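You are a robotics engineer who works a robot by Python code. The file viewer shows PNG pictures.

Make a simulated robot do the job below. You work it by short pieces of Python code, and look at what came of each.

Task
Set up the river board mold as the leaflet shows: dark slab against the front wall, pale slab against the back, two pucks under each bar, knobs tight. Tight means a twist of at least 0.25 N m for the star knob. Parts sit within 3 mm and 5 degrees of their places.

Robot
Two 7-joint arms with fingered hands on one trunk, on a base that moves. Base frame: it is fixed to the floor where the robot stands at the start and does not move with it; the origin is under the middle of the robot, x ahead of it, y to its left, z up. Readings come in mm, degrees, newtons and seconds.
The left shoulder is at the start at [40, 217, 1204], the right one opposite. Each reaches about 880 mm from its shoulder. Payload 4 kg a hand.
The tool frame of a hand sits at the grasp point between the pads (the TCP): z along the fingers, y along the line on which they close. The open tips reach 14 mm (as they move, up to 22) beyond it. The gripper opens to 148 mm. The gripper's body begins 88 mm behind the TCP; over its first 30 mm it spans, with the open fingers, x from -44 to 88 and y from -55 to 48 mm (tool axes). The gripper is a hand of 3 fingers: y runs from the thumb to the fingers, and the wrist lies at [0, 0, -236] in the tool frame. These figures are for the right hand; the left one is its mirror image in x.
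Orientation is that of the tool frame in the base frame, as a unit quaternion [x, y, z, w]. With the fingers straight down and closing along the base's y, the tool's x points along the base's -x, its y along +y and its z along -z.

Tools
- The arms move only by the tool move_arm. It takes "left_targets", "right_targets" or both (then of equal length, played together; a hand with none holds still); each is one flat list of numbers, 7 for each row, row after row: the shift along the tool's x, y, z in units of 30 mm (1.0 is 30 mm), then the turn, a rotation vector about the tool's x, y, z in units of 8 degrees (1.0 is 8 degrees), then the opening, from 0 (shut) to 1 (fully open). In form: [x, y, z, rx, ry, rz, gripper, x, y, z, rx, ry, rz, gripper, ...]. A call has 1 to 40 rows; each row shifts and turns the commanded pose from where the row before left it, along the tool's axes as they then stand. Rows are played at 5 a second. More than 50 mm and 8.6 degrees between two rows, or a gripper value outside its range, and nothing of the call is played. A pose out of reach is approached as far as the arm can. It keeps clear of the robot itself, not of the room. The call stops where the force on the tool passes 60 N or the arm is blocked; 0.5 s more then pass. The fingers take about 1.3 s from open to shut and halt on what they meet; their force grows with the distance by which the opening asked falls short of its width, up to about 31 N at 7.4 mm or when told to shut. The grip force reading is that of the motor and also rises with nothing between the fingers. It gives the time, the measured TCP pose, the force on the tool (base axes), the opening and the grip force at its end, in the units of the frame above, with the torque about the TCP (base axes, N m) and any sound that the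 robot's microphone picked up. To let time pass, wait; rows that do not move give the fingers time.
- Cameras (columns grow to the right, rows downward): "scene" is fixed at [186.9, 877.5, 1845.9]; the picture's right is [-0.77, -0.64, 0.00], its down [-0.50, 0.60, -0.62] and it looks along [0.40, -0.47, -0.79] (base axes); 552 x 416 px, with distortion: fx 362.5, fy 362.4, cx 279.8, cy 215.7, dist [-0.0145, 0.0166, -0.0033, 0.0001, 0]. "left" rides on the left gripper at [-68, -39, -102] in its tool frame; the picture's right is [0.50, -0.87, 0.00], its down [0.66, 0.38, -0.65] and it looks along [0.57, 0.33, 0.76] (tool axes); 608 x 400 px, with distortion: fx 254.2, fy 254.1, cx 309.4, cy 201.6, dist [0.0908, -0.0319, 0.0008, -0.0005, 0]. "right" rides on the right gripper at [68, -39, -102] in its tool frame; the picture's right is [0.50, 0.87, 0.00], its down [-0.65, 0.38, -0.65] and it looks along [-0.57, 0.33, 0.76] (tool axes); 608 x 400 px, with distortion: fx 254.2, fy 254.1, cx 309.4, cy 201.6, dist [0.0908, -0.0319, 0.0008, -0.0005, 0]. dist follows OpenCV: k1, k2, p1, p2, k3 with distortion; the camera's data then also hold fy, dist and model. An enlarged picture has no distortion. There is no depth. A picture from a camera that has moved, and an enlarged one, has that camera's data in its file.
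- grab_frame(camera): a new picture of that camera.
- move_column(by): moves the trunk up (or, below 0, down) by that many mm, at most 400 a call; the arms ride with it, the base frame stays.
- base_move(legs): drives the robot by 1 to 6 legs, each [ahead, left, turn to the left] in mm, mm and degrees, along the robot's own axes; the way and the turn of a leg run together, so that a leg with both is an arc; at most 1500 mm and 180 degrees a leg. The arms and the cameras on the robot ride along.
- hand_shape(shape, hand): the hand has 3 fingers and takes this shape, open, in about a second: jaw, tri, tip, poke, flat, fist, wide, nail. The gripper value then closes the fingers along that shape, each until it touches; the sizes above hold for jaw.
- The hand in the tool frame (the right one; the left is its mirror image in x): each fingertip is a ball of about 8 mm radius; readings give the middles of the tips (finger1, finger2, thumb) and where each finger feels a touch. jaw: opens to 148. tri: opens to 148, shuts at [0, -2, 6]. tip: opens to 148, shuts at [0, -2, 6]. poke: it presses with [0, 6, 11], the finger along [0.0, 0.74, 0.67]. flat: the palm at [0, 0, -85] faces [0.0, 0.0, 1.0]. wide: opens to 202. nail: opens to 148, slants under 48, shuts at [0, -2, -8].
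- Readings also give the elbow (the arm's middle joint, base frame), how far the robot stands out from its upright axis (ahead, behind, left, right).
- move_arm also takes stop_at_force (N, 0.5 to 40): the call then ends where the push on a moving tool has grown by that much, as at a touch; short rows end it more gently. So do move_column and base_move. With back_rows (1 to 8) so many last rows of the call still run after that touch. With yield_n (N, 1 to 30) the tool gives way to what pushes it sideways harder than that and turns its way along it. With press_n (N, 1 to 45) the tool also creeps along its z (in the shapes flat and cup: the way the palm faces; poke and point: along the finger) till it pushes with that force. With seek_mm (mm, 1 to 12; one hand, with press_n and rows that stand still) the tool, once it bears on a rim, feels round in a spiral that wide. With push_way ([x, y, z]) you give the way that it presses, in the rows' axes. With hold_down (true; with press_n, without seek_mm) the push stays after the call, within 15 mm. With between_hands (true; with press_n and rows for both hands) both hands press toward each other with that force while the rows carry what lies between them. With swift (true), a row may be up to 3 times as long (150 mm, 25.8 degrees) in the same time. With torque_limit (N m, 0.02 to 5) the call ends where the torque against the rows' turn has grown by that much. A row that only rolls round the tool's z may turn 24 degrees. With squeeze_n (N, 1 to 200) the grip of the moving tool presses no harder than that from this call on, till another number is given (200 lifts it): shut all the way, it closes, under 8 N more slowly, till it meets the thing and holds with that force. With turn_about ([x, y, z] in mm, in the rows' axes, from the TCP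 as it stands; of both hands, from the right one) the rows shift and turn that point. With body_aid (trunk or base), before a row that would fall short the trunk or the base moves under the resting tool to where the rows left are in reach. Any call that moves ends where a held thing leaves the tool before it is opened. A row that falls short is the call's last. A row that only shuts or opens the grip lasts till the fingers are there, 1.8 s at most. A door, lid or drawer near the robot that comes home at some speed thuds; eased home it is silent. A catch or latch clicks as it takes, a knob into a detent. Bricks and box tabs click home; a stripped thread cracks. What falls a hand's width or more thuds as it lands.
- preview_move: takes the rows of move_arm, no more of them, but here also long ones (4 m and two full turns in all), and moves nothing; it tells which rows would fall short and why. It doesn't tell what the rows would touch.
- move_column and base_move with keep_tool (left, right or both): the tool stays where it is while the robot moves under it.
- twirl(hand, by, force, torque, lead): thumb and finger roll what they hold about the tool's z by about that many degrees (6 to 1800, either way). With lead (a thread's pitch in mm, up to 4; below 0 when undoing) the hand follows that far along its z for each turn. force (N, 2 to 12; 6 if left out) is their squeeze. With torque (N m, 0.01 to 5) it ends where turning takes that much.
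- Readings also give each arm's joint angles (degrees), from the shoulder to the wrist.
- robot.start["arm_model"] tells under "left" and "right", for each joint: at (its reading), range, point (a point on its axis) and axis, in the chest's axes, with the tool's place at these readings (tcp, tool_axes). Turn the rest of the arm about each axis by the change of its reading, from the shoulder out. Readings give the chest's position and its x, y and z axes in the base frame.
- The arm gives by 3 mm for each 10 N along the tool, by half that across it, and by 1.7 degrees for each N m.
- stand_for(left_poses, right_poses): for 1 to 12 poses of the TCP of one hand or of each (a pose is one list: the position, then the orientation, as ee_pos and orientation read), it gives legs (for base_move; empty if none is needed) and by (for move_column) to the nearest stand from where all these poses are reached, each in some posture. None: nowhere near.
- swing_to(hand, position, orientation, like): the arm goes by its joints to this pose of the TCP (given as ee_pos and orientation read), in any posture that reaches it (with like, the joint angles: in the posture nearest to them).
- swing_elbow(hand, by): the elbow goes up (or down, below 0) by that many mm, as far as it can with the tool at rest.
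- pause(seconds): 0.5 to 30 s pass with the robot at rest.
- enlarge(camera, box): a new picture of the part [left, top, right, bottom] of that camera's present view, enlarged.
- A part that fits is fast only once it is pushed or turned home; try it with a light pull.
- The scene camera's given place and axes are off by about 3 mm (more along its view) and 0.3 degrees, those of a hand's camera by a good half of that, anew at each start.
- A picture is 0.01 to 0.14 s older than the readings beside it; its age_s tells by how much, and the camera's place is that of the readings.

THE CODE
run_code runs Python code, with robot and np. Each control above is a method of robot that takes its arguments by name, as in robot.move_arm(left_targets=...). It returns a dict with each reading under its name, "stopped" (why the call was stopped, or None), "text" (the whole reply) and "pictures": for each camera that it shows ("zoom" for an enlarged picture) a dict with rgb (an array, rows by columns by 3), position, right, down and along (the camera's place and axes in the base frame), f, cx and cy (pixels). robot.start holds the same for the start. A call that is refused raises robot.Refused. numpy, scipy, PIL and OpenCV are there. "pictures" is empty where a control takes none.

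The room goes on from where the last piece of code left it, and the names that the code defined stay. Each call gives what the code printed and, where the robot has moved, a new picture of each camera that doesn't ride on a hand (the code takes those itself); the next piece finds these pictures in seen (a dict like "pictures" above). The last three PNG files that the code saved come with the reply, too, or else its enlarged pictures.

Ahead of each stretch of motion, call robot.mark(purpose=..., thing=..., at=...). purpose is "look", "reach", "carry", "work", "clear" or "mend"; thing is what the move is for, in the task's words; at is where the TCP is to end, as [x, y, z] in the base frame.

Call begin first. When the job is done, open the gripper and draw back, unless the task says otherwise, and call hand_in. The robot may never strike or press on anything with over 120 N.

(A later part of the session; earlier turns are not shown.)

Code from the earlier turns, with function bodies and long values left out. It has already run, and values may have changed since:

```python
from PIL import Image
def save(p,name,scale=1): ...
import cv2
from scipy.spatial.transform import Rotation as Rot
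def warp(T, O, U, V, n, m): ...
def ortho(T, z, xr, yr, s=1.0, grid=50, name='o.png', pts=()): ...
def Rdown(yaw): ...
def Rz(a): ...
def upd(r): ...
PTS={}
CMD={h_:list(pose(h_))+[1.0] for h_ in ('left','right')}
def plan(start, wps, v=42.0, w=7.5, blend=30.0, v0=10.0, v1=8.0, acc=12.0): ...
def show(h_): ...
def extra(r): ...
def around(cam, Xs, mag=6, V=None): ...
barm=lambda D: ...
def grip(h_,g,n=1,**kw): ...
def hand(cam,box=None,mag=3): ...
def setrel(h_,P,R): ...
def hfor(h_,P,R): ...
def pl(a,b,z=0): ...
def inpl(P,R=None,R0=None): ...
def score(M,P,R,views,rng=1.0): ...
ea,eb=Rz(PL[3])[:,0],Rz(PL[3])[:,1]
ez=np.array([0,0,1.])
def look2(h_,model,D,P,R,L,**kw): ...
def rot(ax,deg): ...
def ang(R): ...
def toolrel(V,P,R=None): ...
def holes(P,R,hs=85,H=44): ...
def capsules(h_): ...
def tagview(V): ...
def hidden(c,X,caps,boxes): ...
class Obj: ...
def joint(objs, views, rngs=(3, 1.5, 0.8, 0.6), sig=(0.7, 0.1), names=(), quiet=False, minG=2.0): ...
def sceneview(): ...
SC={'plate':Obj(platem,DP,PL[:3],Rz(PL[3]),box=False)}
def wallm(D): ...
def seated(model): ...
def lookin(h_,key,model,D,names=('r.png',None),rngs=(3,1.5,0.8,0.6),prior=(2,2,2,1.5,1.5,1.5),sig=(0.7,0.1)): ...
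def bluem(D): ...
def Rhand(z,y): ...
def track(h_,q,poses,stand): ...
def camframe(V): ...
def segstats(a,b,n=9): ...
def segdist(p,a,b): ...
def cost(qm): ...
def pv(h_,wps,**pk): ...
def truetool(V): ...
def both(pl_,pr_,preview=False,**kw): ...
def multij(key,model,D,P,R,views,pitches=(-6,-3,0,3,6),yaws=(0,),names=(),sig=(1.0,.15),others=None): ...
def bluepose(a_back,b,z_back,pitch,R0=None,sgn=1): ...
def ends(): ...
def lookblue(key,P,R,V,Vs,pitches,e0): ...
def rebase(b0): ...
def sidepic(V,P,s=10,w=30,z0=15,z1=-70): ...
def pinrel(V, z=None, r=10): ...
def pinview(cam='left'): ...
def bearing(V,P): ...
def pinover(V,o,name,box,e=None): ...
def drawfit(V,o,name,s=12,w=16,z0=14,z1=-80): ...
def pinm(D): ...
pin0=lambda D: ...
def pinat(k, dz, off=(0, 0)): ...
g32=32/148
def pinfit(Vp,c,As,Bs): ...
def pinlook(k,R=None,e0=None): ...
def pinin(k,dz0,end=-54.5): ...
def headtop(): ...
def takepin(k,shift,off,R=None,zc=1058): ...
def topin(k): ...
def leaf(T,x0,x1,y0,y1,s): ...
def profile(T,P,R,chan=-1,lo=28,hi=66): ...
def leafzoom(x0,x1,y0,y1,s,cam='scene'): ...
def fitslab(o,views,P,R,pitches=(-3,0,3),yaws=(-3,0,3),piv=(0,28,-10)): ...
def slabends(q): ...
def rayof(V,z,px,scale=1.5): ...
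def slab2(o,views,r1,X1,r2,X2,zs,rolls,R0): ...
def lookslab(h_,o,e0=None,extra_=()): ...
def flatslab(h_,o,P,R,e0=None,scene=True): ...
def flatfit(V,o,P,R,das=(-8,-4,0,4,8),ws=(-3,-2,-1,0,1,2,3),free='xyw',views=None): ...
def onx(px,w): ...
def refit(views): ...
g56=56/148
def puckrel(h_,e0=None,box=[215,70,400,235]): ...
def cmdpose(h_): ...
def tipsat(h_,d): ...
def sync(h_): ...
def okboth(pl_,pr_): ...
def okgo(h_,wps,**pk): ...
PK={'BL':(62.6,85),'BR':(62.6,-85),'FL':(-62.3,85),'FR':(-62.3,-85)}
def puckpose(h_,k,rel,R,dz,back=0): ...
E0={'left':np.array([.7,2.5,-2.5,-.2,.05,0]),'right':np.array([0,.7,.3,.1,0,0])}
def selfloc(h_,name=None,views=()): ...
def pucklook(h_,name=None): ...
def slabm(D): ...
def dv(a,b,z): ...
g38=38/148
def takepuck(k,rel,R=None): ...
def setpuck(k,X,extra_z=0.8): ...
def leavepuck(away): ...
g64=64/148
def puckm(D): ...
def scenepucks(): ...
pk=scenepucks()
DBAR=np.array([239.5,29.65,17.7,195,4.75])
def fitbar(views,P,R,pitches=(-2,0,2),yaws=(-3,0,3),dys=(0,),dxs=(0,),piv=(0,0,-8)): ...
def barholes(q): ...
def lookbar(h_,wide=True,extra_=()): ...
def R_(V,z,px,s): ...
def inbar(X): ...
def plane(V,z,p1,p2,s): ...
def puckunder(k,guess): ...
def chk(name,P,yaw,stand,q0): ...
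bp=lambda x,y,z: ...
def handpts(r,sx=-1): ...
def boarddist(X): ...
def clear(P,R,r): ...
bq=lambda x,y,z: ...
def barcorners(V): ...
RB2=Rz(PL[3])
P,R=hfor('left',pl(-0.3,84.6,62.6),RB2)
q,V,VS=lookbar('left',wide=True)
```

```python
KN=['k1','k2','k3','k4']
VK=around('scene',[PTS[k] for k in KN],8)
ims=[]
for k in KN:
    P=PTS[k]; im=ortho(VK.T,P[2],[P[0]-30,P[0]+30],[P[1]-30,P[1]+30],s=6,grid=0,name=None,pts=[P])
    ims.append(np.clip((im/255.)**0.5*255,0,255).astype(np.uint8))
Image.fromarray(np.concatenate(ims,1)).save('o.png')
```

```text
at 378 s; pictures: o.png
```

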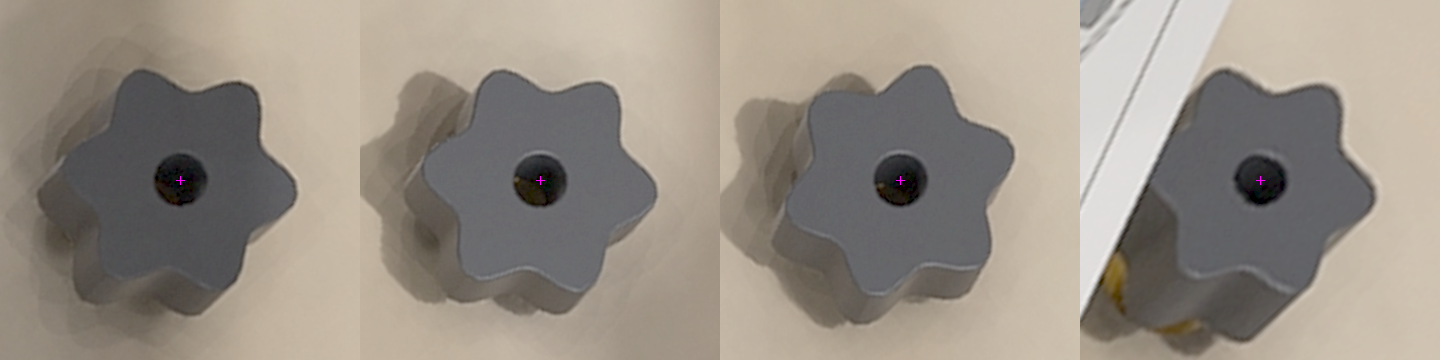

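```python
def starm(D):
    # origin: top centre; a lobe points along +x. D: mean radius, amplitude, thickness, hole radius
    r0,r1,H,rh=D[:4]; t=np.radians(np.arange(0,360,5)+2.5); r=r0+r1*np.cos(6*t); dr=-6*r1*np.sin(6*t)
    X=np.stack([r*np.cos(t),r*np.sin(t),0*t],1); T=np.stack([dr*np.cos(t)-r*np.sin(t),dr*np.sin(t)+r*np.cos(t),0*t],1); T/=np.linalg.norm(T,axis=1)[:,None]
    N=np.cross(T,[0,0,1.]); up=np.tile([0,0,1.],(len(t),1))
    th=np.radians(np.arange(0,360,15)); Xh=np.stack([rh*np.cos(th),rh*np.sin(th),0*th],1); Th=np.stack([-np.sin(th),np.cos(th),0*th],1); uh=np.tile([0,0,1.],(len(th),1))
    lob=np.cos(6*t)>0
    Xs=np.concatenate([X,Xh,X[lob]-[0,0,H]]); Ts=np.concatenate([T,Th,T[lob]]); hl=np.full(len(Xs),0.4)
    N1=np.concatenate([up,uh,N[lob]]); N2=np.concatenate([up,uh,N[lob]])
    return Xs,Ts,hl,N1,N2
DK=np.array([17.3,2.3,13.,4.5])
def drawobj(V,o,name=None,s=7,w=34,gam=0.55):
    c=V.pose()[0]; mid=o.P-o.R[:,2]*8; vv=(mid-c)/np.linalg.norm(mid-c); u_=np.cross(vv,ez); u_/=np.linalg.norm(u_); dn=np.cross(vv,u_); dn*=-np.sign(dn[2])
    O=mid-u_*w-dn*w; im=warp(V.T,O,u_/s,dn/s,int(2*w*s),int(2*w*s)); im=np.ascontiguousarray(((im/255.)**gam*255).astype(np.uint8))
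    M=o.model(o.D); X=M[0]@o.R.T+o.P; v=X-c; vis=((M[3]@o.R.T)*v).sum(1)<0
    for x in X[vis]:
        r=x-c; y=c+r*((mid-c)@vv)/(r@vv); cv2.circle(im,(int((y-O)@u_*s*16),int((y-O)@dn*s*16)),16,(0,255,0),-1,cv2.LINE_AA,4)
    if name: Image.fromarray(im).save(name)
    return im
KO={}; ims=[]
for k in KN:
    sc=[(score(starm(DK),PTS[k],Rz(a),[VK]),a) for a in range(0,60,2)]; a=max(sc)[1]
    o=Obj(starm,DK.copy(),PTS[k],Rz(a),'xyw',freeD=[0,1,2,3],prior=[2,2,2,3,3,5],box=False)
    joint({k:o},[VK],rngs=(1.5,.8,.6),quiet=True,minG=1); KO[k]=o
    print(k,o.P.round(1),'lobe dir',round(np.degrees(np.arctan2(o.R[1,0],o.R[0,0]))%60,1),o.D.round(2)); ims.append(drawobj(VK,o,s=5))
Image.fromarray(np.concatenate(ims,1)).save('o.png')
```

```text
k1 [542.3 521.3 881.4] lobe dir 23.0 [17.27  2.39 12.45  4.32]
k2 [512.1 620.4 881.4] lobe dir 23.0 [17.31  2.4  12.56  4.42]
k3 [594.2 664.6 881.3] lobe dir 45.9 [17.35  2.37 12.35  4.38]
k4 [873.2 181.7 881.7] lobe dir 21.1 [17.3   2.36 12.61  4.23]
at 378 s; pictures: o.png
```

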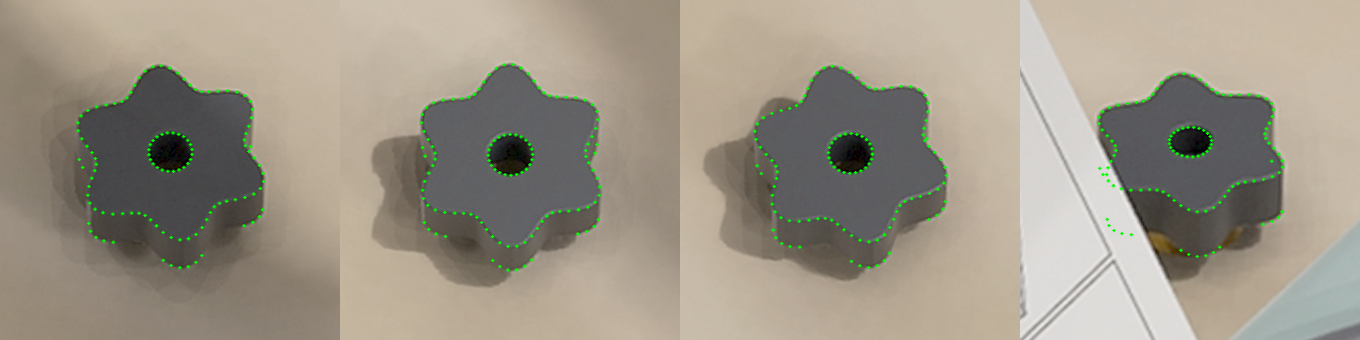

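```python
DK=np.array([17.3,2.38,12.5,4.38])
for k in KN: KO[k].D=DK.copy(); KO[k].freeD=[]
SC['bar2']=Obj(barm,DBAR.copy(),pl(-0.3,85.1,61.8),RB2)
P0,R0,_=CMD['left']
H1=KO['k1'].P*[1,1,0]+[0,0,935]
wps=[(P0+[0,0,45],None,None),(np.array([575,330,995.]),Rdown(228),None),(np.array([560,470,975.]),Rdown(232),None),(H1,Rdown(233),None)]
print(pv('left',wps)); print(clear(np.array([575,330,995.]),Rdown(228),40),clear(H1,Rdown(233),82))
robot.mark(purpose='clear',thing='second bar',at=(P0+[0,0,45]).tolist())
grip('left',g64,2)
V=selfloc('left'); VS=sceneview()
q=Obj(barm,DBAR.copy(),pl(-0.3,85.1,61.8),RB2,'xyzrpw',prior=[2,2,2,1,1,1])
S2={k:v for k,v in SC.items() if k!='bar2'}
joint(dict(S2,b=q),[V,VS],rngs=(1.5,1,.6,.5),sig=(2,.2),names=('l.png',''))
```

```text
(13, 'every row is in reach')
[np.float64(184.8), np.float64(231.3), np.float64(271.7), np.float64(265.7)] [np.float64(135.9), np.float64(205.1), np.float64(251.6), np.float64(239.7)]
left t 379.4 P [545.1 184.8 938. ] yaw 222.95 zdir [-3.29 -1.82] err [-1.2  1.4 -0.7] F [0.0, -0.2, 0.4] M [0.01, 0.01, 0.05] open 63.9 grip 0.1 
   tips [[-35.2, 20.4, 6.3], [36.0, 20.7, 6.7], [-0.1, -39.7, 5.9]] q [74.5, 45.7, -73.9, 115.8, -135.3, 118.8, 108.1] elb [600.0, 466.0, 1135.5] stopped None
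   | left_mean force: [0.07, 0.03, -0.72] | right_mean force: [0.1, 0.11, -0.04] | left joints allow a turn about the tool's z of: [290.0, -80.0]
Traceback (most recent call last):
  File "code205", line 10, in <module>
    V=selfloc('left'); VS=sceneview()
  File "code162", line 14, in selfloc
    V=tagview(hand(h_)); V.err=E0[h_].copy(); joint(SC,[V]+list(views),rngs=(3,1.5,.8),sig=(2,.2),quiet=name is None,names=(name,) if name else ()); return V
                                              ~~~~~^^^^^^^^^^^^^^^^^^^^^^^^^^^^^^^^^^^^^^^^^^^^^^^^^^^^^^^^^^^^^^^^^^^^^^^^^^^^^^^^^^^^^^^^^^^^^^^^
  File "code43", line 38, in joint
    M=o.model(o.D); i,Xw,Y,m,dist=edges(V,M,o.P,o.R,rng*(1 if V.cam=='scene' else 0.8),minG)
  File "code163", line 3, in slabm
    L,T=D[:2]; cs=CubicSpline(KN,D[2:]); up=[0,0,1]; o=[]; h=L/2
                  ~~~~~~~~~~~^^^^^^^^^^
ValueError: could not convert string to float: np.str_('k1')
at 379 s; pictures: scene, 3068_zoom.png, 3069_zoom.png, 3070_zoom.png
```

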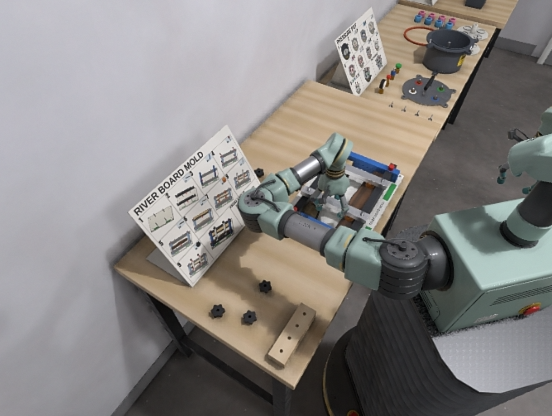

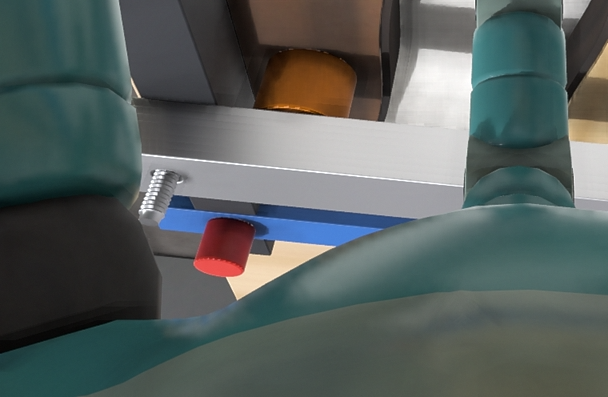

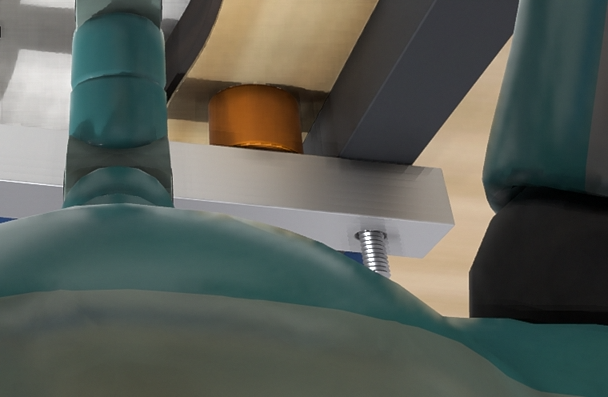

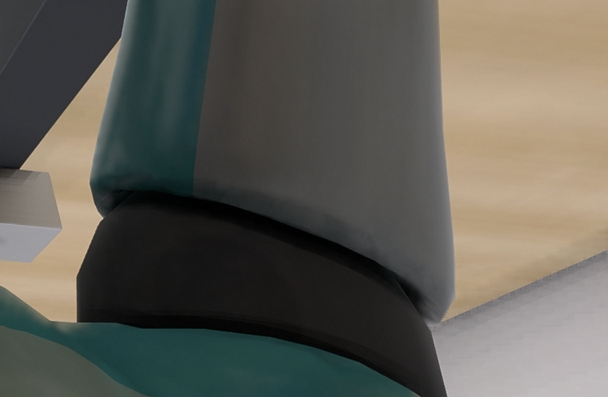

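```python
import linecache,re
KNOBS=['k1','k2','k3','k4']
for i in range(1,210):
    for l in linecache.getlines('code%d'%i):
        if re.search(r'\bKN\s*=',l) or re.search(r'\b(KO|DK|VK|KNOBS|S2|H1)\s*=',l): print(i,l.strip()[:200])
print(len(SC['dark'].D))
```

```text
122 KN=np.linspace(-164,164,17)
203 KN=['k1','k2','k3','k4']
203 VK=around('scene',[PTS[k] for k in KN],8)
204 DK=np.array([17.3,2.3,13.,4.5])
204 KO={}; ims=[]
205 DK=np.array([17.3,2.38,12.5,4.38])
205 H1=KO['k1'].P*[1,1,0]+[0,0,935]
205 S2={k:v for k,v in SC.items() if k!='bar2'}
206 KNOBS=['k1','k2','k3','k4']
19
at 379 s; pictures: none, as the robot has not moved
```

```python
KN=np.linspace(-164,164,17)
V=selfloc('left'); VS=sceneview()
q=Obj(barm,DBAR.copy(),pl(-0.3,85.1,61.8),RB2,'xyzrpw',prior=[2,2,2,1,1,1])
S2={k:v for k,v in SC.items() if k!='bar2'}
joint(dict(S2,b=q),[V,VS],rngs=(1.5,1,.6,.5),sig=(2,.2),names=('l.png',''))
print(inpl(SC['bar1'].P,SC['bar1'].R))
```

```text
b [-0.69 84.32 61.18] [-0.17 -0.19 -0.13]  sd [0.12 0.23 0.28 0.25 0.29 0.25]
  view err [[1.03, 2.24, -1.96, -0.26, 0.17, 0.06]] [('l', 'back', 27, 21), ('l', 'front', 19, 12), ('l', 'blueL', 17, 15), ('l', 'dark', 38, 35), ('l', 'pale', 29, 21), ('l', 'bar1', 32, 20), ('l', 'b', 43, 27), ('s', 'plate', 47, 40), ('s', 'back', 3, 2), ('s', 'front', 82, 71), ('s', 'blueL', 22, 18), ('s', 'blueR', 68, 61), ('s', 'dark', 52, 44), ('s', 'pale', 7, 5), ('s', 'bar1', 52, 39), ('s', 'b', 65, 58)]
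(array([ -0.3, -85.5,  62. ]), array([-179.97,    0.  ,    0.  ]))
at 379 s; pictures: l.png
```

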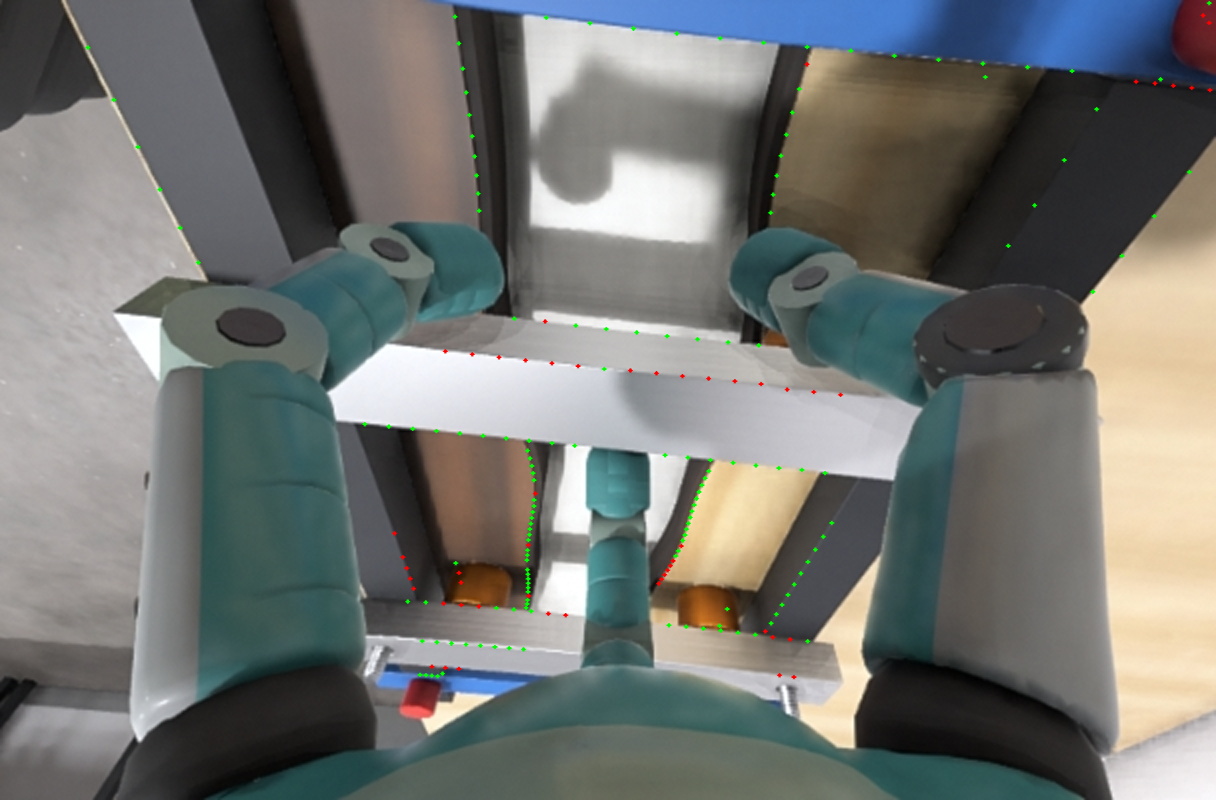

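```python
poses=plan(CMD['left'],wps)
robot.mark(purpose='reach',thing='first star knob',at=(KO['k1'].P).tolist())
okgo('left',wps,blend=22)
r=upd(robot.hand_shape(shape='tip',hand='left')); CMD['left'][2]=1.0; show('left'); extra(r); sync('left')
save(robot.grab_frame(camera='left')['pictures']['left'],'l.png',2)
print(pk,PK)
ims=[puckunder(k,pk[k]) for k in pk]; Image.fromarray(np.concatenate(ims,1)).save('o.png')
```

```text
left t 383.3 P [541.9 522.3 936.4] yaw 232.8 zdir [0.04 0.11] err [-0.4  1.   1.4] F [-1.0, -0.2, 0.0] M [0.0, -0.03, 0.02] open 63.4 grip 0.1 
   tips [[-35.2, 20.4, 6.3], [34.3, 20.8, 6.2], [-0.1, -39.7, 5.9]] q [69.6, 105.6, -80.6, 134.7, -121.9, 94.2, 91.4] elb [403.3, 763.7, 1228.4] stopped None
   | left joints allow a turn about the tool's z of: [270.0, -80.0]
left t 384.2 P [542.8 522.5 935. ] yaw 232.8 zdir [0.04 0.11] err [0.5 1.2 0. ] F [-0.7, 0.1, 0.9] M [-0.03, 0.02, 0.01] open 145.0 grip 0.2 
   tips [[-69.9, 40.6, 5.8], [69.7, 41.8, 7.2], [1.0, -81.5, 7.2]] q [69.6, 105.6, -80.7, 134.8, -121.9, 94.1, 91.5] elb [403.3, 763.7, 1228.4] stopped None
sync left dP [-0.5  0.6  0.4] dR [-0.    0.19 -0.05] reading-cmd [ 0.9  0.6 -0.4] [ 0.11 -0.23 -0.15]
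{'BL': array([61.91333333, 86.61333333]), 'BR': array([ 61.49666667, -84.06666667]), 'FL': array([-61.78,  86.14]), 'FR': array([-61.23333333, -85.13666667])} {'BL': (62.6, 85), 'BR': (63.2, -85), 'FL': (-62.3, 85), 'FR': (-62.3, -85)}
BL [61.78 86.55]
BR [ 61.28 -83.98]
FL [-61.96  86.69]
FR [-61.33 -84.73]
at 384 s; pictures: scene, l.png, o.png
```

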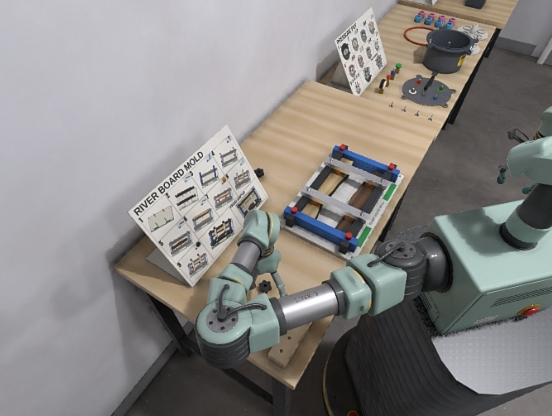

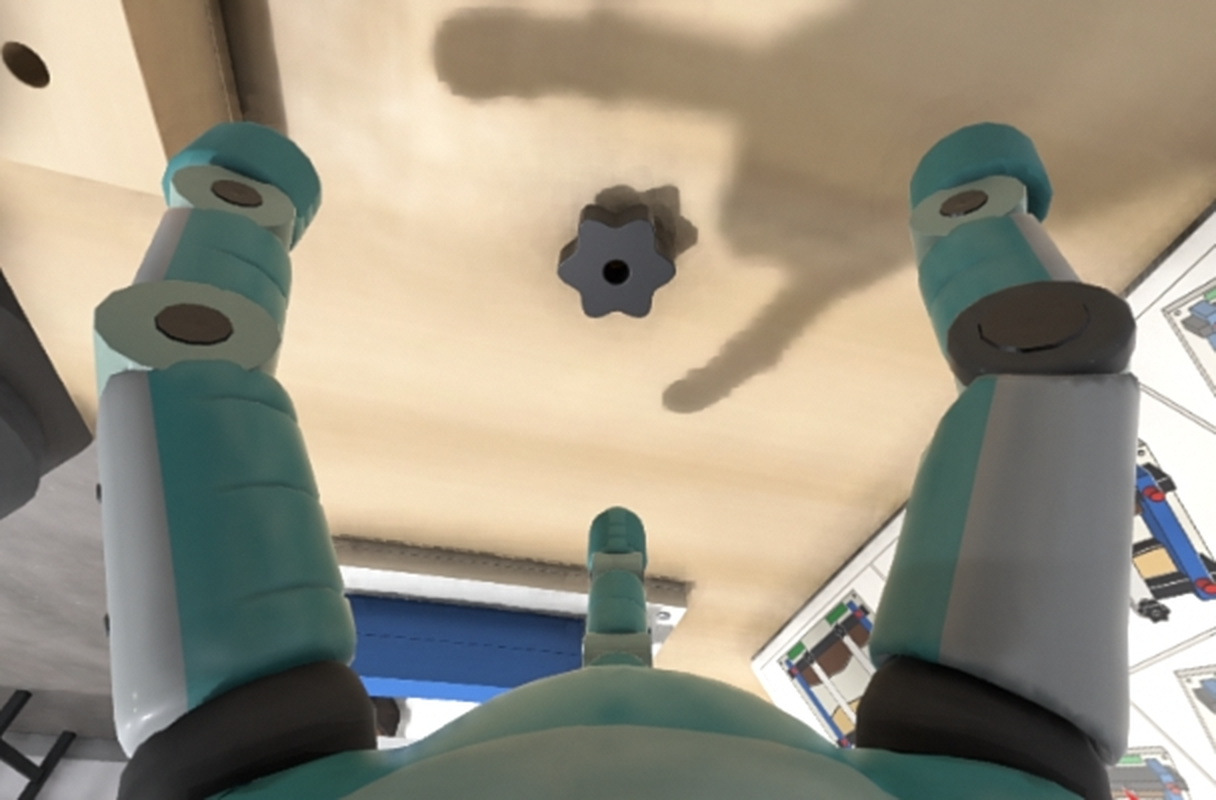

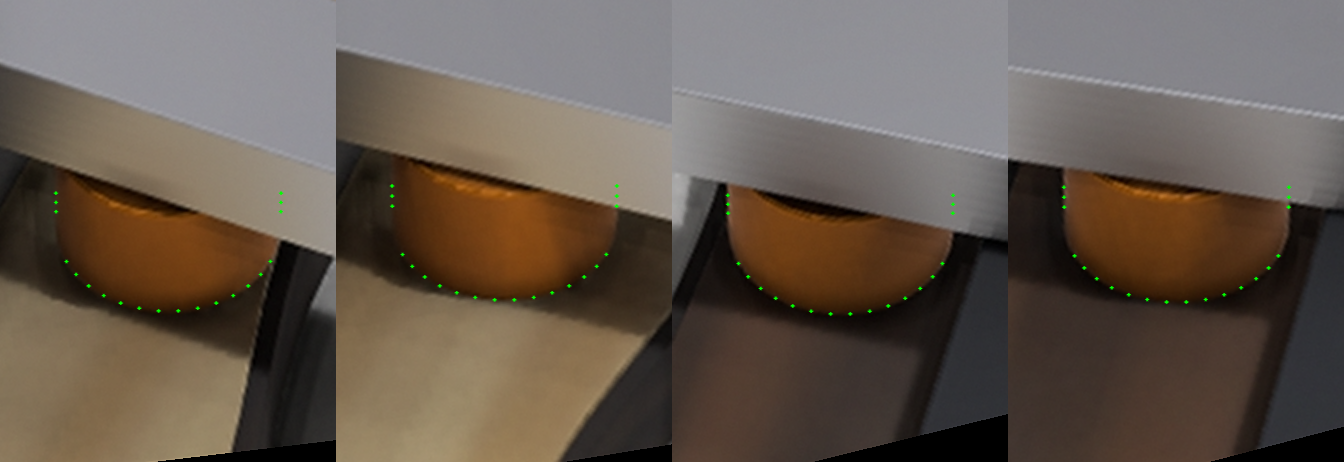

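```python
def knobrel(P,R,h_='left',free='xyzw',prior=(4,4,4,3,3,6),V=None,name=None,quiet=False):
    # fit of the star in the hand view; P,R: guess in the world. Returns the object (in the view's frame) and the view
    if V is None:
        V=tagview(around(h_,[P],4)); V.err=E0[h_].copy()
    occ=V.occ; V.occ=[]; fx=getattr(V,'fixed',False); V.fixed=True; best=[]
    for dx in(-2,0,2):
        for dy in(-2,0,2):
            o=Obj(starm,DK.copy(),P+[dx,dy,0],R,free,prior=prior,box=False)
            joint(dict(k=o),[V],rngs=(2.5,1.2,.6),quiet=True,minG=1); best.append((score(starm(DK),o.P,o.R,[V],0.8),o))
    best.sort(key=lambda x:-x[0]); o=best[0][1]; V.fixed=fx; V.occ=occ
    pt,Rt=truetool(V); rel=Rt.T@(o.P-pt); Rr=Rt.T@o.R
    if not quiet: print('scores',[round(b[0]) for b in best[:4]],'knob',o.P.round(2),'in tool',rel.round(2),'axis in tool (deg)',np.degrees(Rr[:2,2]).round(1),'lobe dir',round(np.degrees(np.arctan2(o.R[1,0],o.R[0,0]))%60,1),'true-cmd',(pt-CMD[h_][0]).round(1))
    if name: drawobj(V,o,name,s=10)
    return o,V
o,V=knobrel(KO['k1'].P,KO['k1'].R,name='k.png')
print(g32,g38,g56,g64)
```

```text
scores [106, 106, 106, 106] knob [541.58 520.67 881.35] in tool [-0.47  0.96 55.21] axis in tool (deg) [ 0.2 -0.1] lobe dir 22.9 true-cmd [ 0.5 -0.7  1.2]
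0.21621621621621623 0.25675675675675674 0.3783783783783784 0.43243243243243246
at 384 s; pictures: k.png
```

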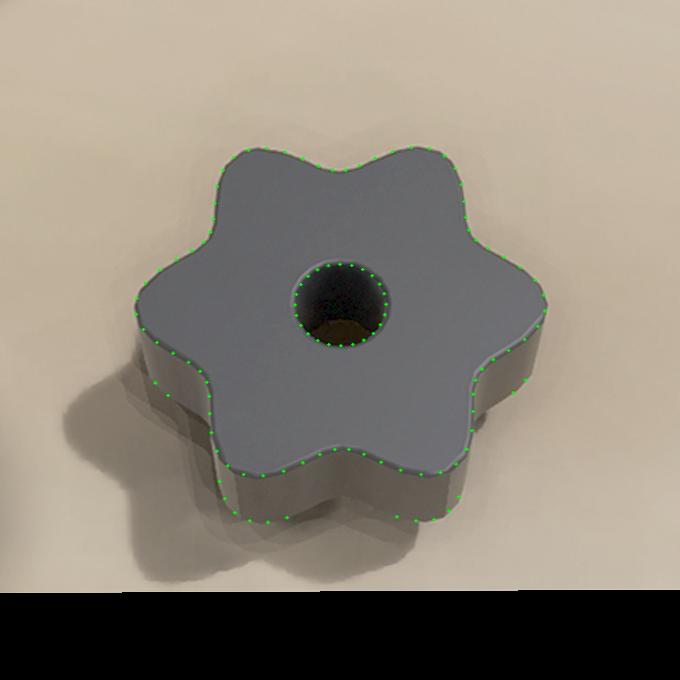

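```python
def knobgoal(o,V,ztop=-1.0,h_='left'):
    pt,Rt=truetool(V); return CMD[h_][0]+(o.P-pt)+[0,0,ztop]
G=knobgoal(o,V); print(G)
P0=CMD['left'][0]
okgo('left',[(G+[0,0,25],None,g56),(G,None,g56)],v=18,v0=6,v1=4,acc=6,blend=8)
r=grip('left',0.0,2)
print(r['text'][-600:])
save(robot.grab_frame(camera='left')['pictures']['left'],'l.png',2)
```

```text
[541.07619968 521.36745235 879.18656726]
left t 386.5 P [541.5 522.7 879.9] yaw 232.8 zdir [-0.07  0.15] err [0.4 1.3 0.7] F [-0.1, 0.1, -1.3] M [-0.01, 0.04, 0.0] open 54.8 grip 0.1 
   tips [[-25.3, 14.8, 4.2], [26.2, 15.1, 4.1], [-0.4, -35.7, 5.2]] q [65.8, 102.6, -89.8, 132.7, -126.1, 82.2, 98.6] elb [421.8, 753.4, 1220.9] stopped None
   | left joints allow a turn about the tool's z of: [280.0, -80.0]
left t 388.2 P [541.5 522.7 879.9] yaw 232.8 zdir [-0.07  0.15] err [0.4 1.3 0.7] F [0.0, 0.3, -0.3] M [0.0, 0.0, 0.0] open 30.2 grip 31.3 
   tips [[-18.1, 11.0, 5.2], [18.6, 10.7, 6.4], [-0.2, -22.3, 3.9]] q [65.8, 102.6, -89.8, 132.7, -126.1, 82.2, 98.6] elb [421.8, 753.4, 1220.9] stopped None
   | left_mean force: [-0.06, -0.03, 0.17] | left_touch: [[-14.2, 8.8, 5.3], [14.1, 9.2, 6.1], [-0.3, -16.5, 5.0]] | right_mean force: [-0.01, -0.25, -0.05] | left joints allow a turn about the tool's z of: [280.0, -80.0]
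]
right_moment: [0.04, 0.02, 0.01]
right_opening: 63.3
right_grip_force: 0.0
right_shape: jaw
right_fingertips: [[35.4, 20.4, 6.4], [-34.8, 20.4, 6.3], [0.4, -39.7, 6.1]]
right_joint angles: [119.0, 75.9, -108.3, 131.3, -115.5, 113.3, -56.1]
right_elbow: [-146.0, -252.0, 1244.2]
left joints allow a turn about the tool's z of: [280.0, -80.0]
trunk travel left (down, up): [-372.0, 133.0]
robot x, y, heading: [77.3, 286.8, -36.8]
stands out: [439.0, 276.0, 646.0, 634.0]
chest position: [78.9, 285.9, 1197.7]
chest axes: [[0.7986, -0.6019, -0.0022], [0.6019, 0.7986, -0.0003], [0.002, -0.0011, 1.0]]
at 388 s; pictures: scene, l.png
```

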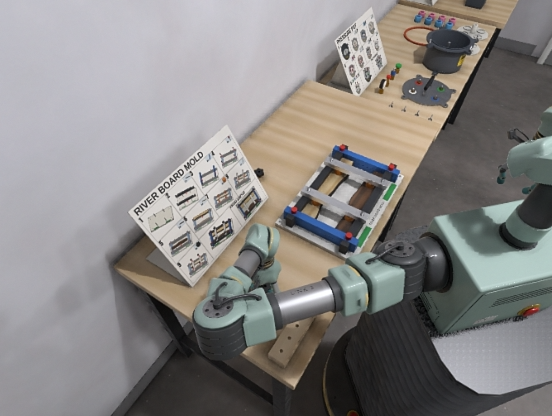

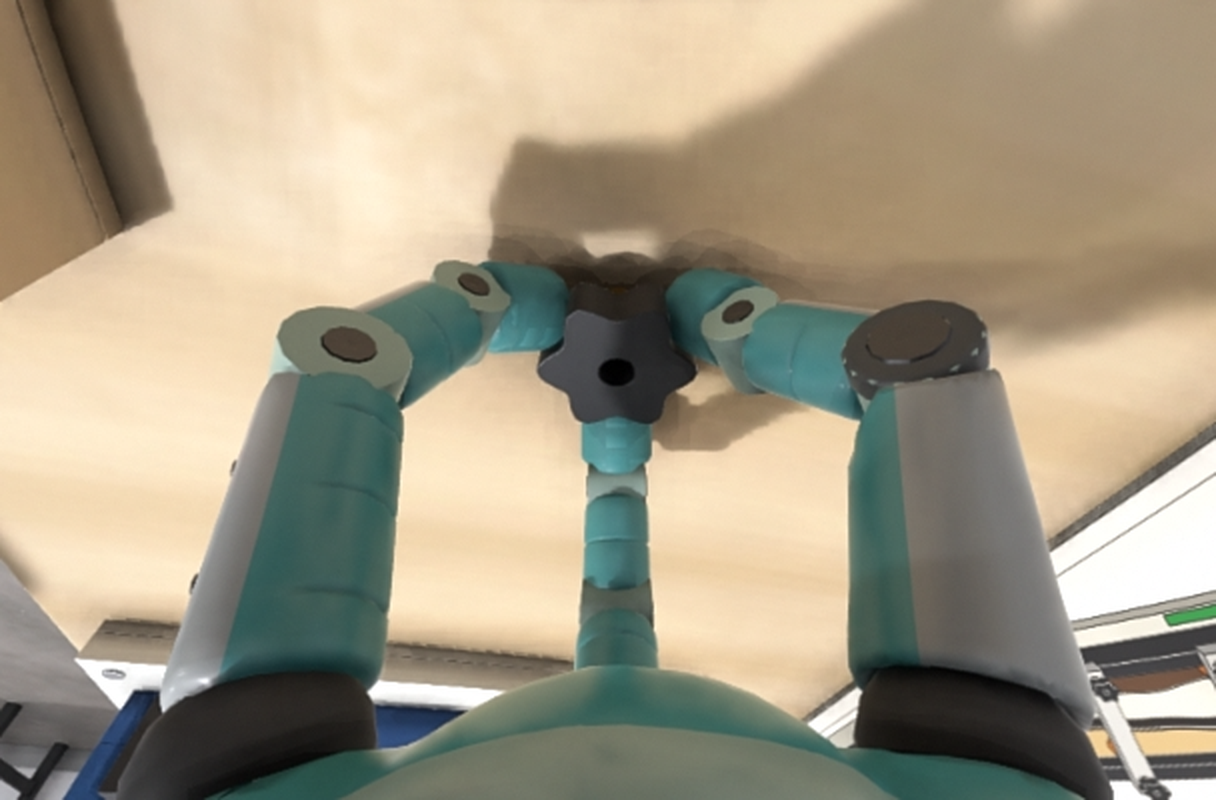

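```python
o,V=knobrel(KO['k1'].P+[0,0,1],KO['k1'].R,free='xyzrpw',name='k.png')
pt,Rt=truetool(V); KREL=(Rt.T@(o.P-pt),Rt.T@o.R)
STUD={'BL':(97.5,85),'FL':(-97.5,85),'BR':(97.5,-85),'FR':(-97.5,-85)}
HK=21.5
def knobhover(s,yaw,gap,off=np.array([0.8,-0.3,2.0])):
    R=Rdown(yaw); return pl(*STUD[s],76.3+HK+gap)-R@KREL[0]-off,R
P0=CMD['left'][0]; H,RH=knobhover('BL',270,6); print(H)
wps=[(P0+[0,0,40],None,None),(np.array([580,420,990.]),Rdown(245),None),(H+[-8,25,16],Rdown(268),None),(H,RH,None)]
print(pv('left',wps),clear(H,RH,22),clear(H,Rdown(150),22),clear(H,Rdown(200),22))
robot.mark(purpose='carry',thing='first star knob',at=H.tolist())
okgo('left',wps,blend=22,v1=4)
def lookknob(name='l.png',kname='k.png',free='xyzrpw',refit_=True):
    global KREL
    V=tagview(hand('left')); V.err=E0['left'].copy()
    P0,R0=CMD['left'][:2]; c=P0+R0@KREL[0]
    V.occ=V.occ+[(c-[0,0,2],c-[0,0,14],22.)]
    joint(SC,[V],rngs=(3,1.5,.8,.6),sig=(2,.2),names=(name,) if name else ())
    pt,Rt=truetool(V)
    o,_=knobrel(pt+Rt@KREL[0],Rt@KREL[1],V=V,free=free,name=kname)
    if refit_: KREL=(Rt.T@(o.P-pt),Rt.T@o.R)
    hb=o.P-o.R[:,2]*HK
    print('  knob top',*inpl(o.P,o.R),'hub bottom',inpl(hb,o.R)[0],'axis tilt a,b',np.degrees([o.R[:,2]@ea,o.R[:,2]@eb]).round(2)); return o,V
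o,V=lookknob()
```

```text
scores [68, 68, 68, 68] knob [542.13 522.79 881.29] in tool [-2.05 -0.29 -2.18] axis in tool (deg) [0.9 1.4] lobe dir 22.7 true-cmd [ 2.5 -0.  -0.1]
[646.46171358 183.03351861 977.23562293]
(14, 'every row is in reach') [np.float64(143.5), np.float64(179.0), np.float64(262.5), np.float64(213.3)] [np.float64(143.5), np.float64(179.0), np.float64(141.0), np.float64(213.3)] [np.float64(135.2), np.float64(178.8), np.float64(185.1), np.float64(213.3)]
left t 392.1 P [644.6 183.1 977.1] yaw 269.89 zdir [ 0.34 -0.  ] err [-1.9  0.1 -0.1] F [0.2, 0.4, 0.0] M [0.02, 0.03, -0.01] open 30.3 grip 31.0 
   tips [[-19.4, 10.8, 5.1], [18.6, 10.7, 6.4], [-0.2, -21.5, 4.3]] q [80.8, 44.8, -73.2, 97.6, -139.8, 125.8, 133.9] elb [602.1, 457.2, 1166.1] stopped None
   | left_touch: [[-15.0, 9.2, 5.2], [13.5, 8.7, 5.8], [-0.1, -16.7, 4.0]] | left joints allow a turn about the tool's z of: [320.0, -50.0]
  view err [[-0.01, 2.15, -1.64, -0.4, 0.08, 0.14]] [('l', 'plate', 12, 12), ('l', 'back', 32, 13), ('l', 'blueL', 33, 21), ('l', 'blueR', 16, 16), ('l', 'dark', 19, 19), ('l', 'pale', 27, 16), ('l', 'bar1', 22, 16), ('l', 'bar2', 22, 8)]
scores [78, 78, 78, 78] knob [644.29 183.42 981.16] in tool [-1.97 -0.18 -1.93] axis in tool (deg) [0.4 1.8] lobe dir 59.4 true-cmd [-0.2  0.2  2. ]
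  knob top [ 96.64  85.52 103.55] [51.42 -1.56  0.77] hub bottom [96.78 86.16 82.06] axis tilt a,b [-0.37 -1.7 ]
at 392 s; pictures: scene, l.png, k.png
```

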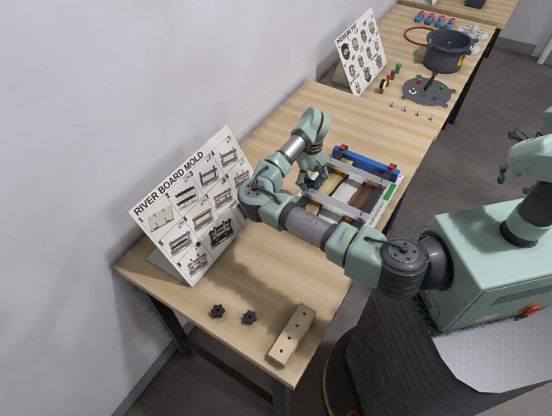

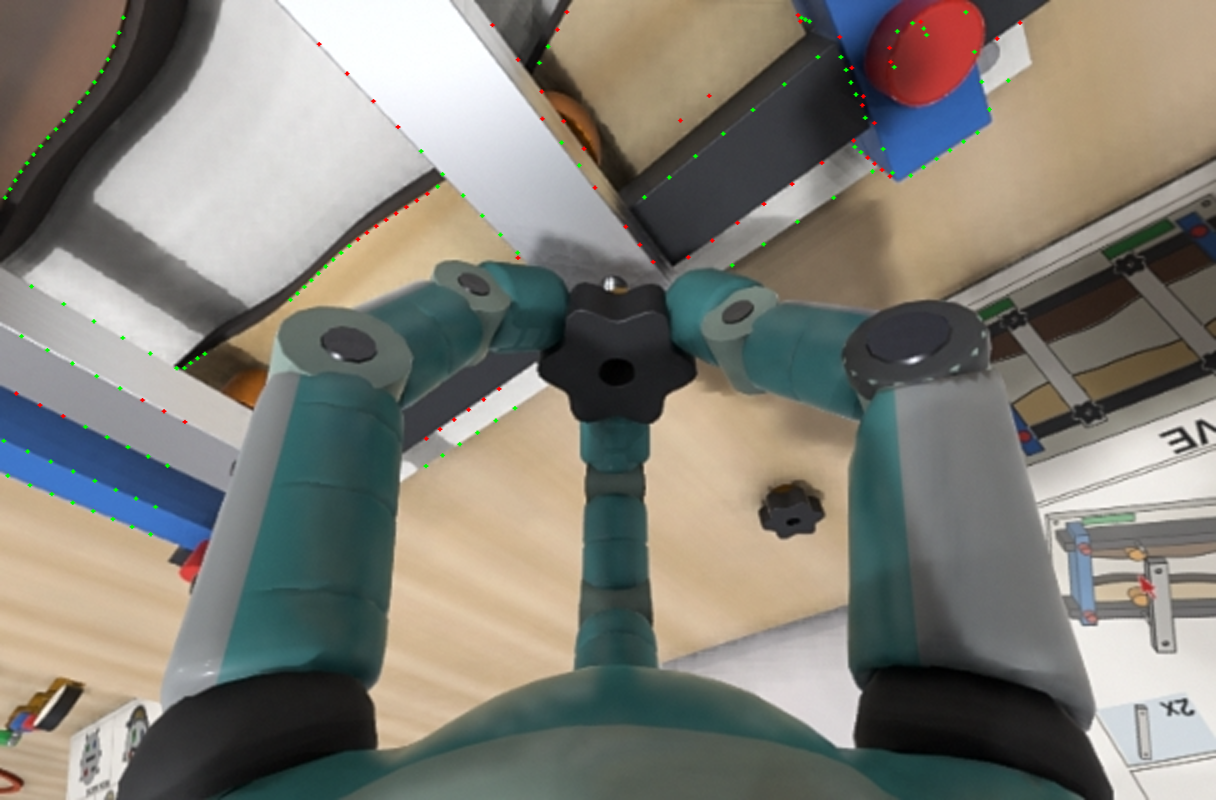

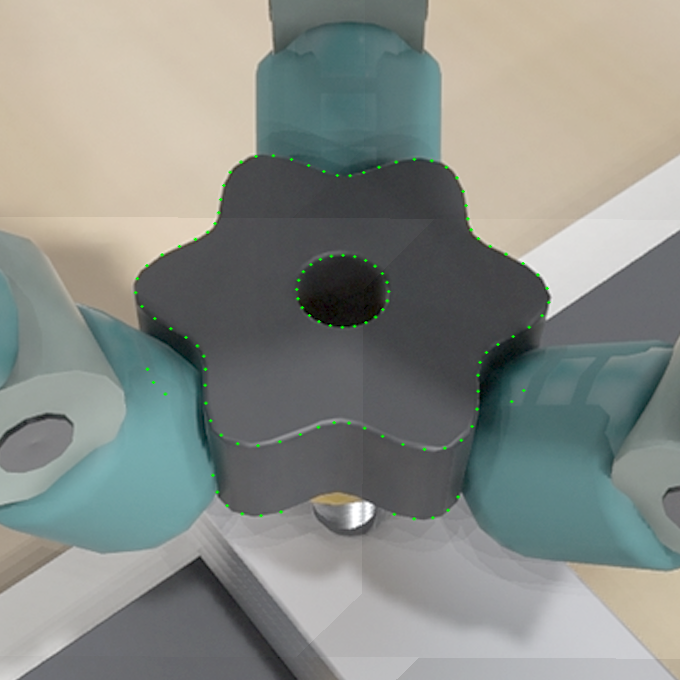

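```python
VS=sceneview(); occS=VS.occ
SC['bar2']=Obj(barm,DBAR.copy(),pl(-0.4,84.8,61.7),RB2,'xyzw',prior=[1,1,1,1,1,1])
joint(SC,[V,VS],rngs=(1.5,.8,.6),sig=(2,.2),names=('l.png',''))
VZ=tagview(around('scene',[o.P],10)); 
occ=V.occ; V.occ=[]; V.fixed=True
o2=Obj(starm,DK.copy(),o.P,o.R,'xyzrpw',freeD=[0,1,2,3],prior=(4,4,4,3,3,6),box=False)
joint(dict(k=o2),[V,VZ],rngs=(1.5,.8,.6),minG=1)
V.occ=occ; V.fixed=False
pt,Rt=truetool(V); print(Rt.T@(o2.P-pt))
Image.fromarray(np.concatenate([drawobj(V,o2,s=9,w=38),drawobj(VZ,o2,s=9,w=38)],1)).save('k.png')
```

```text
bar2 [-0.65 84.52 61.29] [-0.29  0.    0.  ]  sd [0.1  0.14 0.19 0.03]
  view err [[-0.64, 2.55, -1.72, -0.35, 0.18, 0.17]] [('l', 'plate', 14, 13), ('l', 'back', 31, 13), ('l', 'blueL', 34, 27), ('l', 'blueR', 16, 16), ('l', 'dark', 19, 19), ('l', 'pale', 28, 20), ('l', 'bar1', 23, 15), ('l', 'bar2', 28, 18), ('s', 'plate', 56, 49), ('s', 'back', 59, 46), ('s', 'front', 79, 65), ('s', 'blueL', 7, 5), ('s', 'blueR', 104, 94), ('s', 'dark', 49, 40), ('s', 'pale', 54, 48), ('s', 'bar1', 103, 77), ('s', 'bar2', 125, 112)]
k [ 97.68  84.21 101.88] [51.49 -1.74  1.38] [17.68  2.44 12.46  4.44] sd [0.04 0.19 0.22 0.37 0.31 0.24 0.07 0.04 0.2  0.05]
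  view err [] [('l', 'k', 84, 73), ('s', 'k', 54, 46)]
[-0.71313747  0.54783835 -0.00858818]
at 392 s; pictures: l.png, k.png
```

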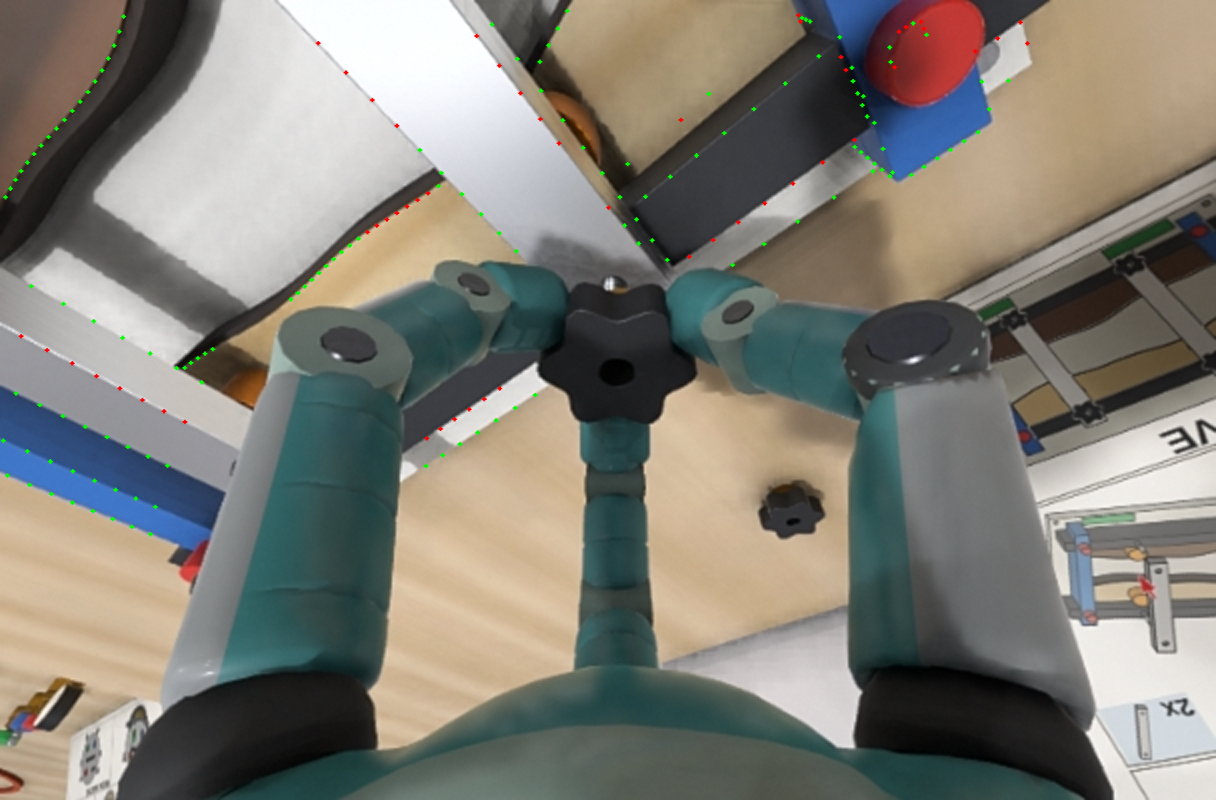

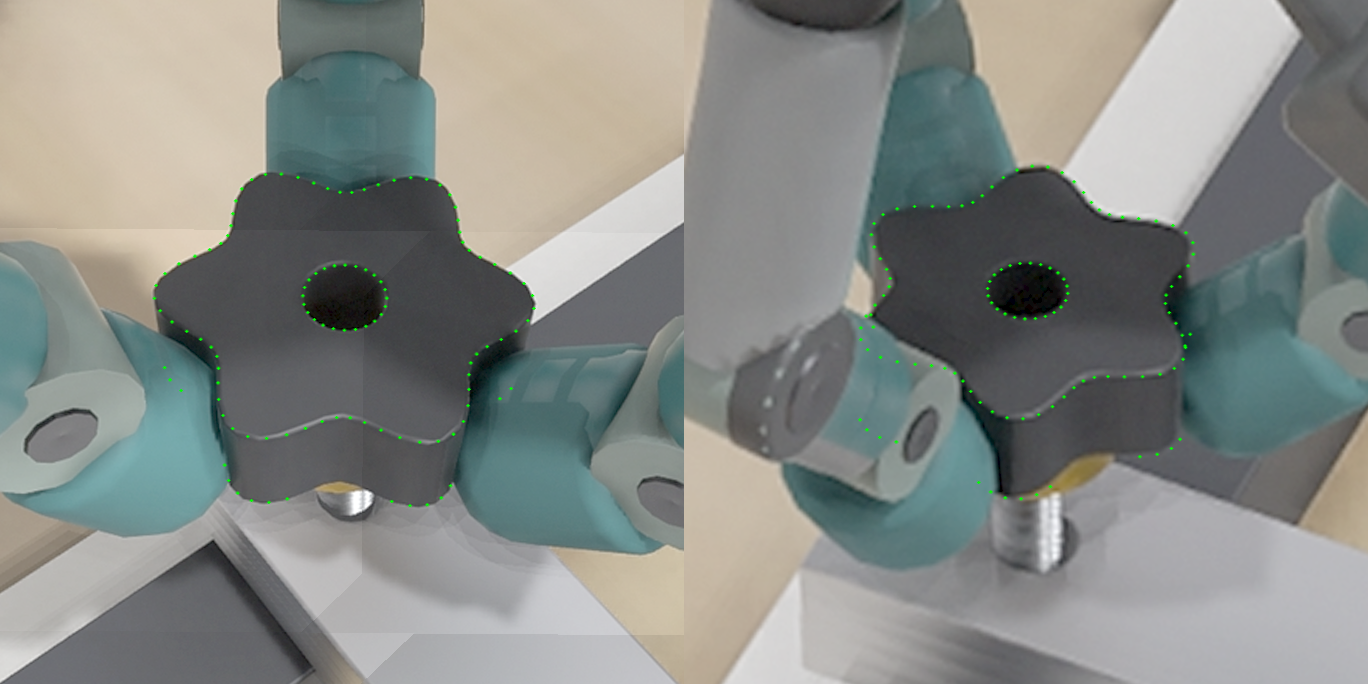

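```python
DK=np.array([17.5,2.42,12.5,4.42])
o,_=knobrel(o.P,o.R,V=V,free='xyzrpw')
pt,Rt=truetool(V); KREL=(Rt.T@(o.P-pt),Rt.T@o.R); hb=o.P-o.R[:,2]*HK; print(inpl(hb,o.R)[0],np.degrees([o.R[:,2]@ea,o.R[:,2]@eb]).round(2),'tool axis',np.degrees([-Rt[:,2]@ea,-Rt[:,2]@eb]).round(2))
P0,R0,_=CMD['left']
# take out half of the knob's tilt
dR=Rot.from_rotvec(np.cross(o.R[:,2],ez)*0.5).as_matrix()
def moved(hb,target,dR): return target+dR@(P0-hb),dR@R0
Pa,Ra=moved(hb,pl(97.5,85,78),dR); Pb,Rb=moved(hb,pl(97.5,85,70),dR); print(Pa-P0,Pb-P0)
okgo('left',[(Pa,Ra,None),(Pb,Rb,None)],v=1.5,w=0.7,v0=1.5,v1=1.5,acc=1,blend=1,kw=dict(stop_at_force=3))
o,V=lookknob(name=None)
```

```text
scores [78, 78, 78, 78] knob [644.87 182.63 980.44] in tool [-1.33  0.18 -0.96] axis in tool (deg) [0.7 1.8] lobe dir 59.4 true-cmd [-0.3 -0.2  2.3]
[97.18 85.35 81.33] [-0.17 -1.85] tool axis [-0.57 -0.02]
[ 0.35537773 -0.00424522 -3.33128144] [  0.35537773  -0.00424522 -11.33128144]
left t 394.1 P [645.2 183.  969.6] yaw 269.66 zdir [-0.   -0.57] err [-1.6 -0.   0. ] F [-1.5, -2.5, -1.3] M [0.0, 0.06, 0.01] open 30.5 grip 31.3 
   tips [[-18.2, 11.6, 5.0], [18.6, 10.7, 6.4], [-0.2, -21.5, 4.3]] q [79.4, 45.1, -72.5, 97.6, -139.7, 124.4, 134.1] elb [603.5, 460.1, 1155.2] stopped stopped in row 8 (left hand): the force on the tool changed by as much as was asked; the commanded pose now lies on the row's line, as far along as the tool got
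   | left_touch: [[-15.6, 8.9, 4.8], [13.9, 9.2, 5.7], [-0.3, -17.3, 4.3]] | left joints allow a turn about the tool's z of: [320.0, -50.0] | stopped in row 8 (left hand): the force on the tool changed by as much as was asked; the commanded pose now lies on the row's line, as far along as the tool got
bar2 [-0.65 84.45 60.58] [-0.39  0.    0.  ]  sd [1.   0.23 0.42 0.12]
  view err [[-0.89, 3.03, -2.83, -0.44, 0.11, 0.18]] [('l', 'plate', 12, 12), ('l', 'back', 32, 13), ('l', 'blueL', 31, 27), ('l', 'blueR', 14, 14), ('l', 'dark', 17, 17), ('l', 'pale', 26, 17), ('l', 'bar1', 21, 14), ('l', 'bar2', 29, 21)]
scores [78, 78, 78, 78] knob [646.03 182.13 972.59] in tool [-1.3   0.55 -0.93] axis in tool (deg) [0.8 1.9] lobe dir 59.6 true-cmd [ 0.5 -0.4  2.1]
  knob top [98.19 84.   94.97] [51.59 -0.94  1.12] hub bottom [98.07 84.54 73.48] axis tilt a,b [ 0.3  -1.43]
at 394 s; pictures: scene, k.png
```

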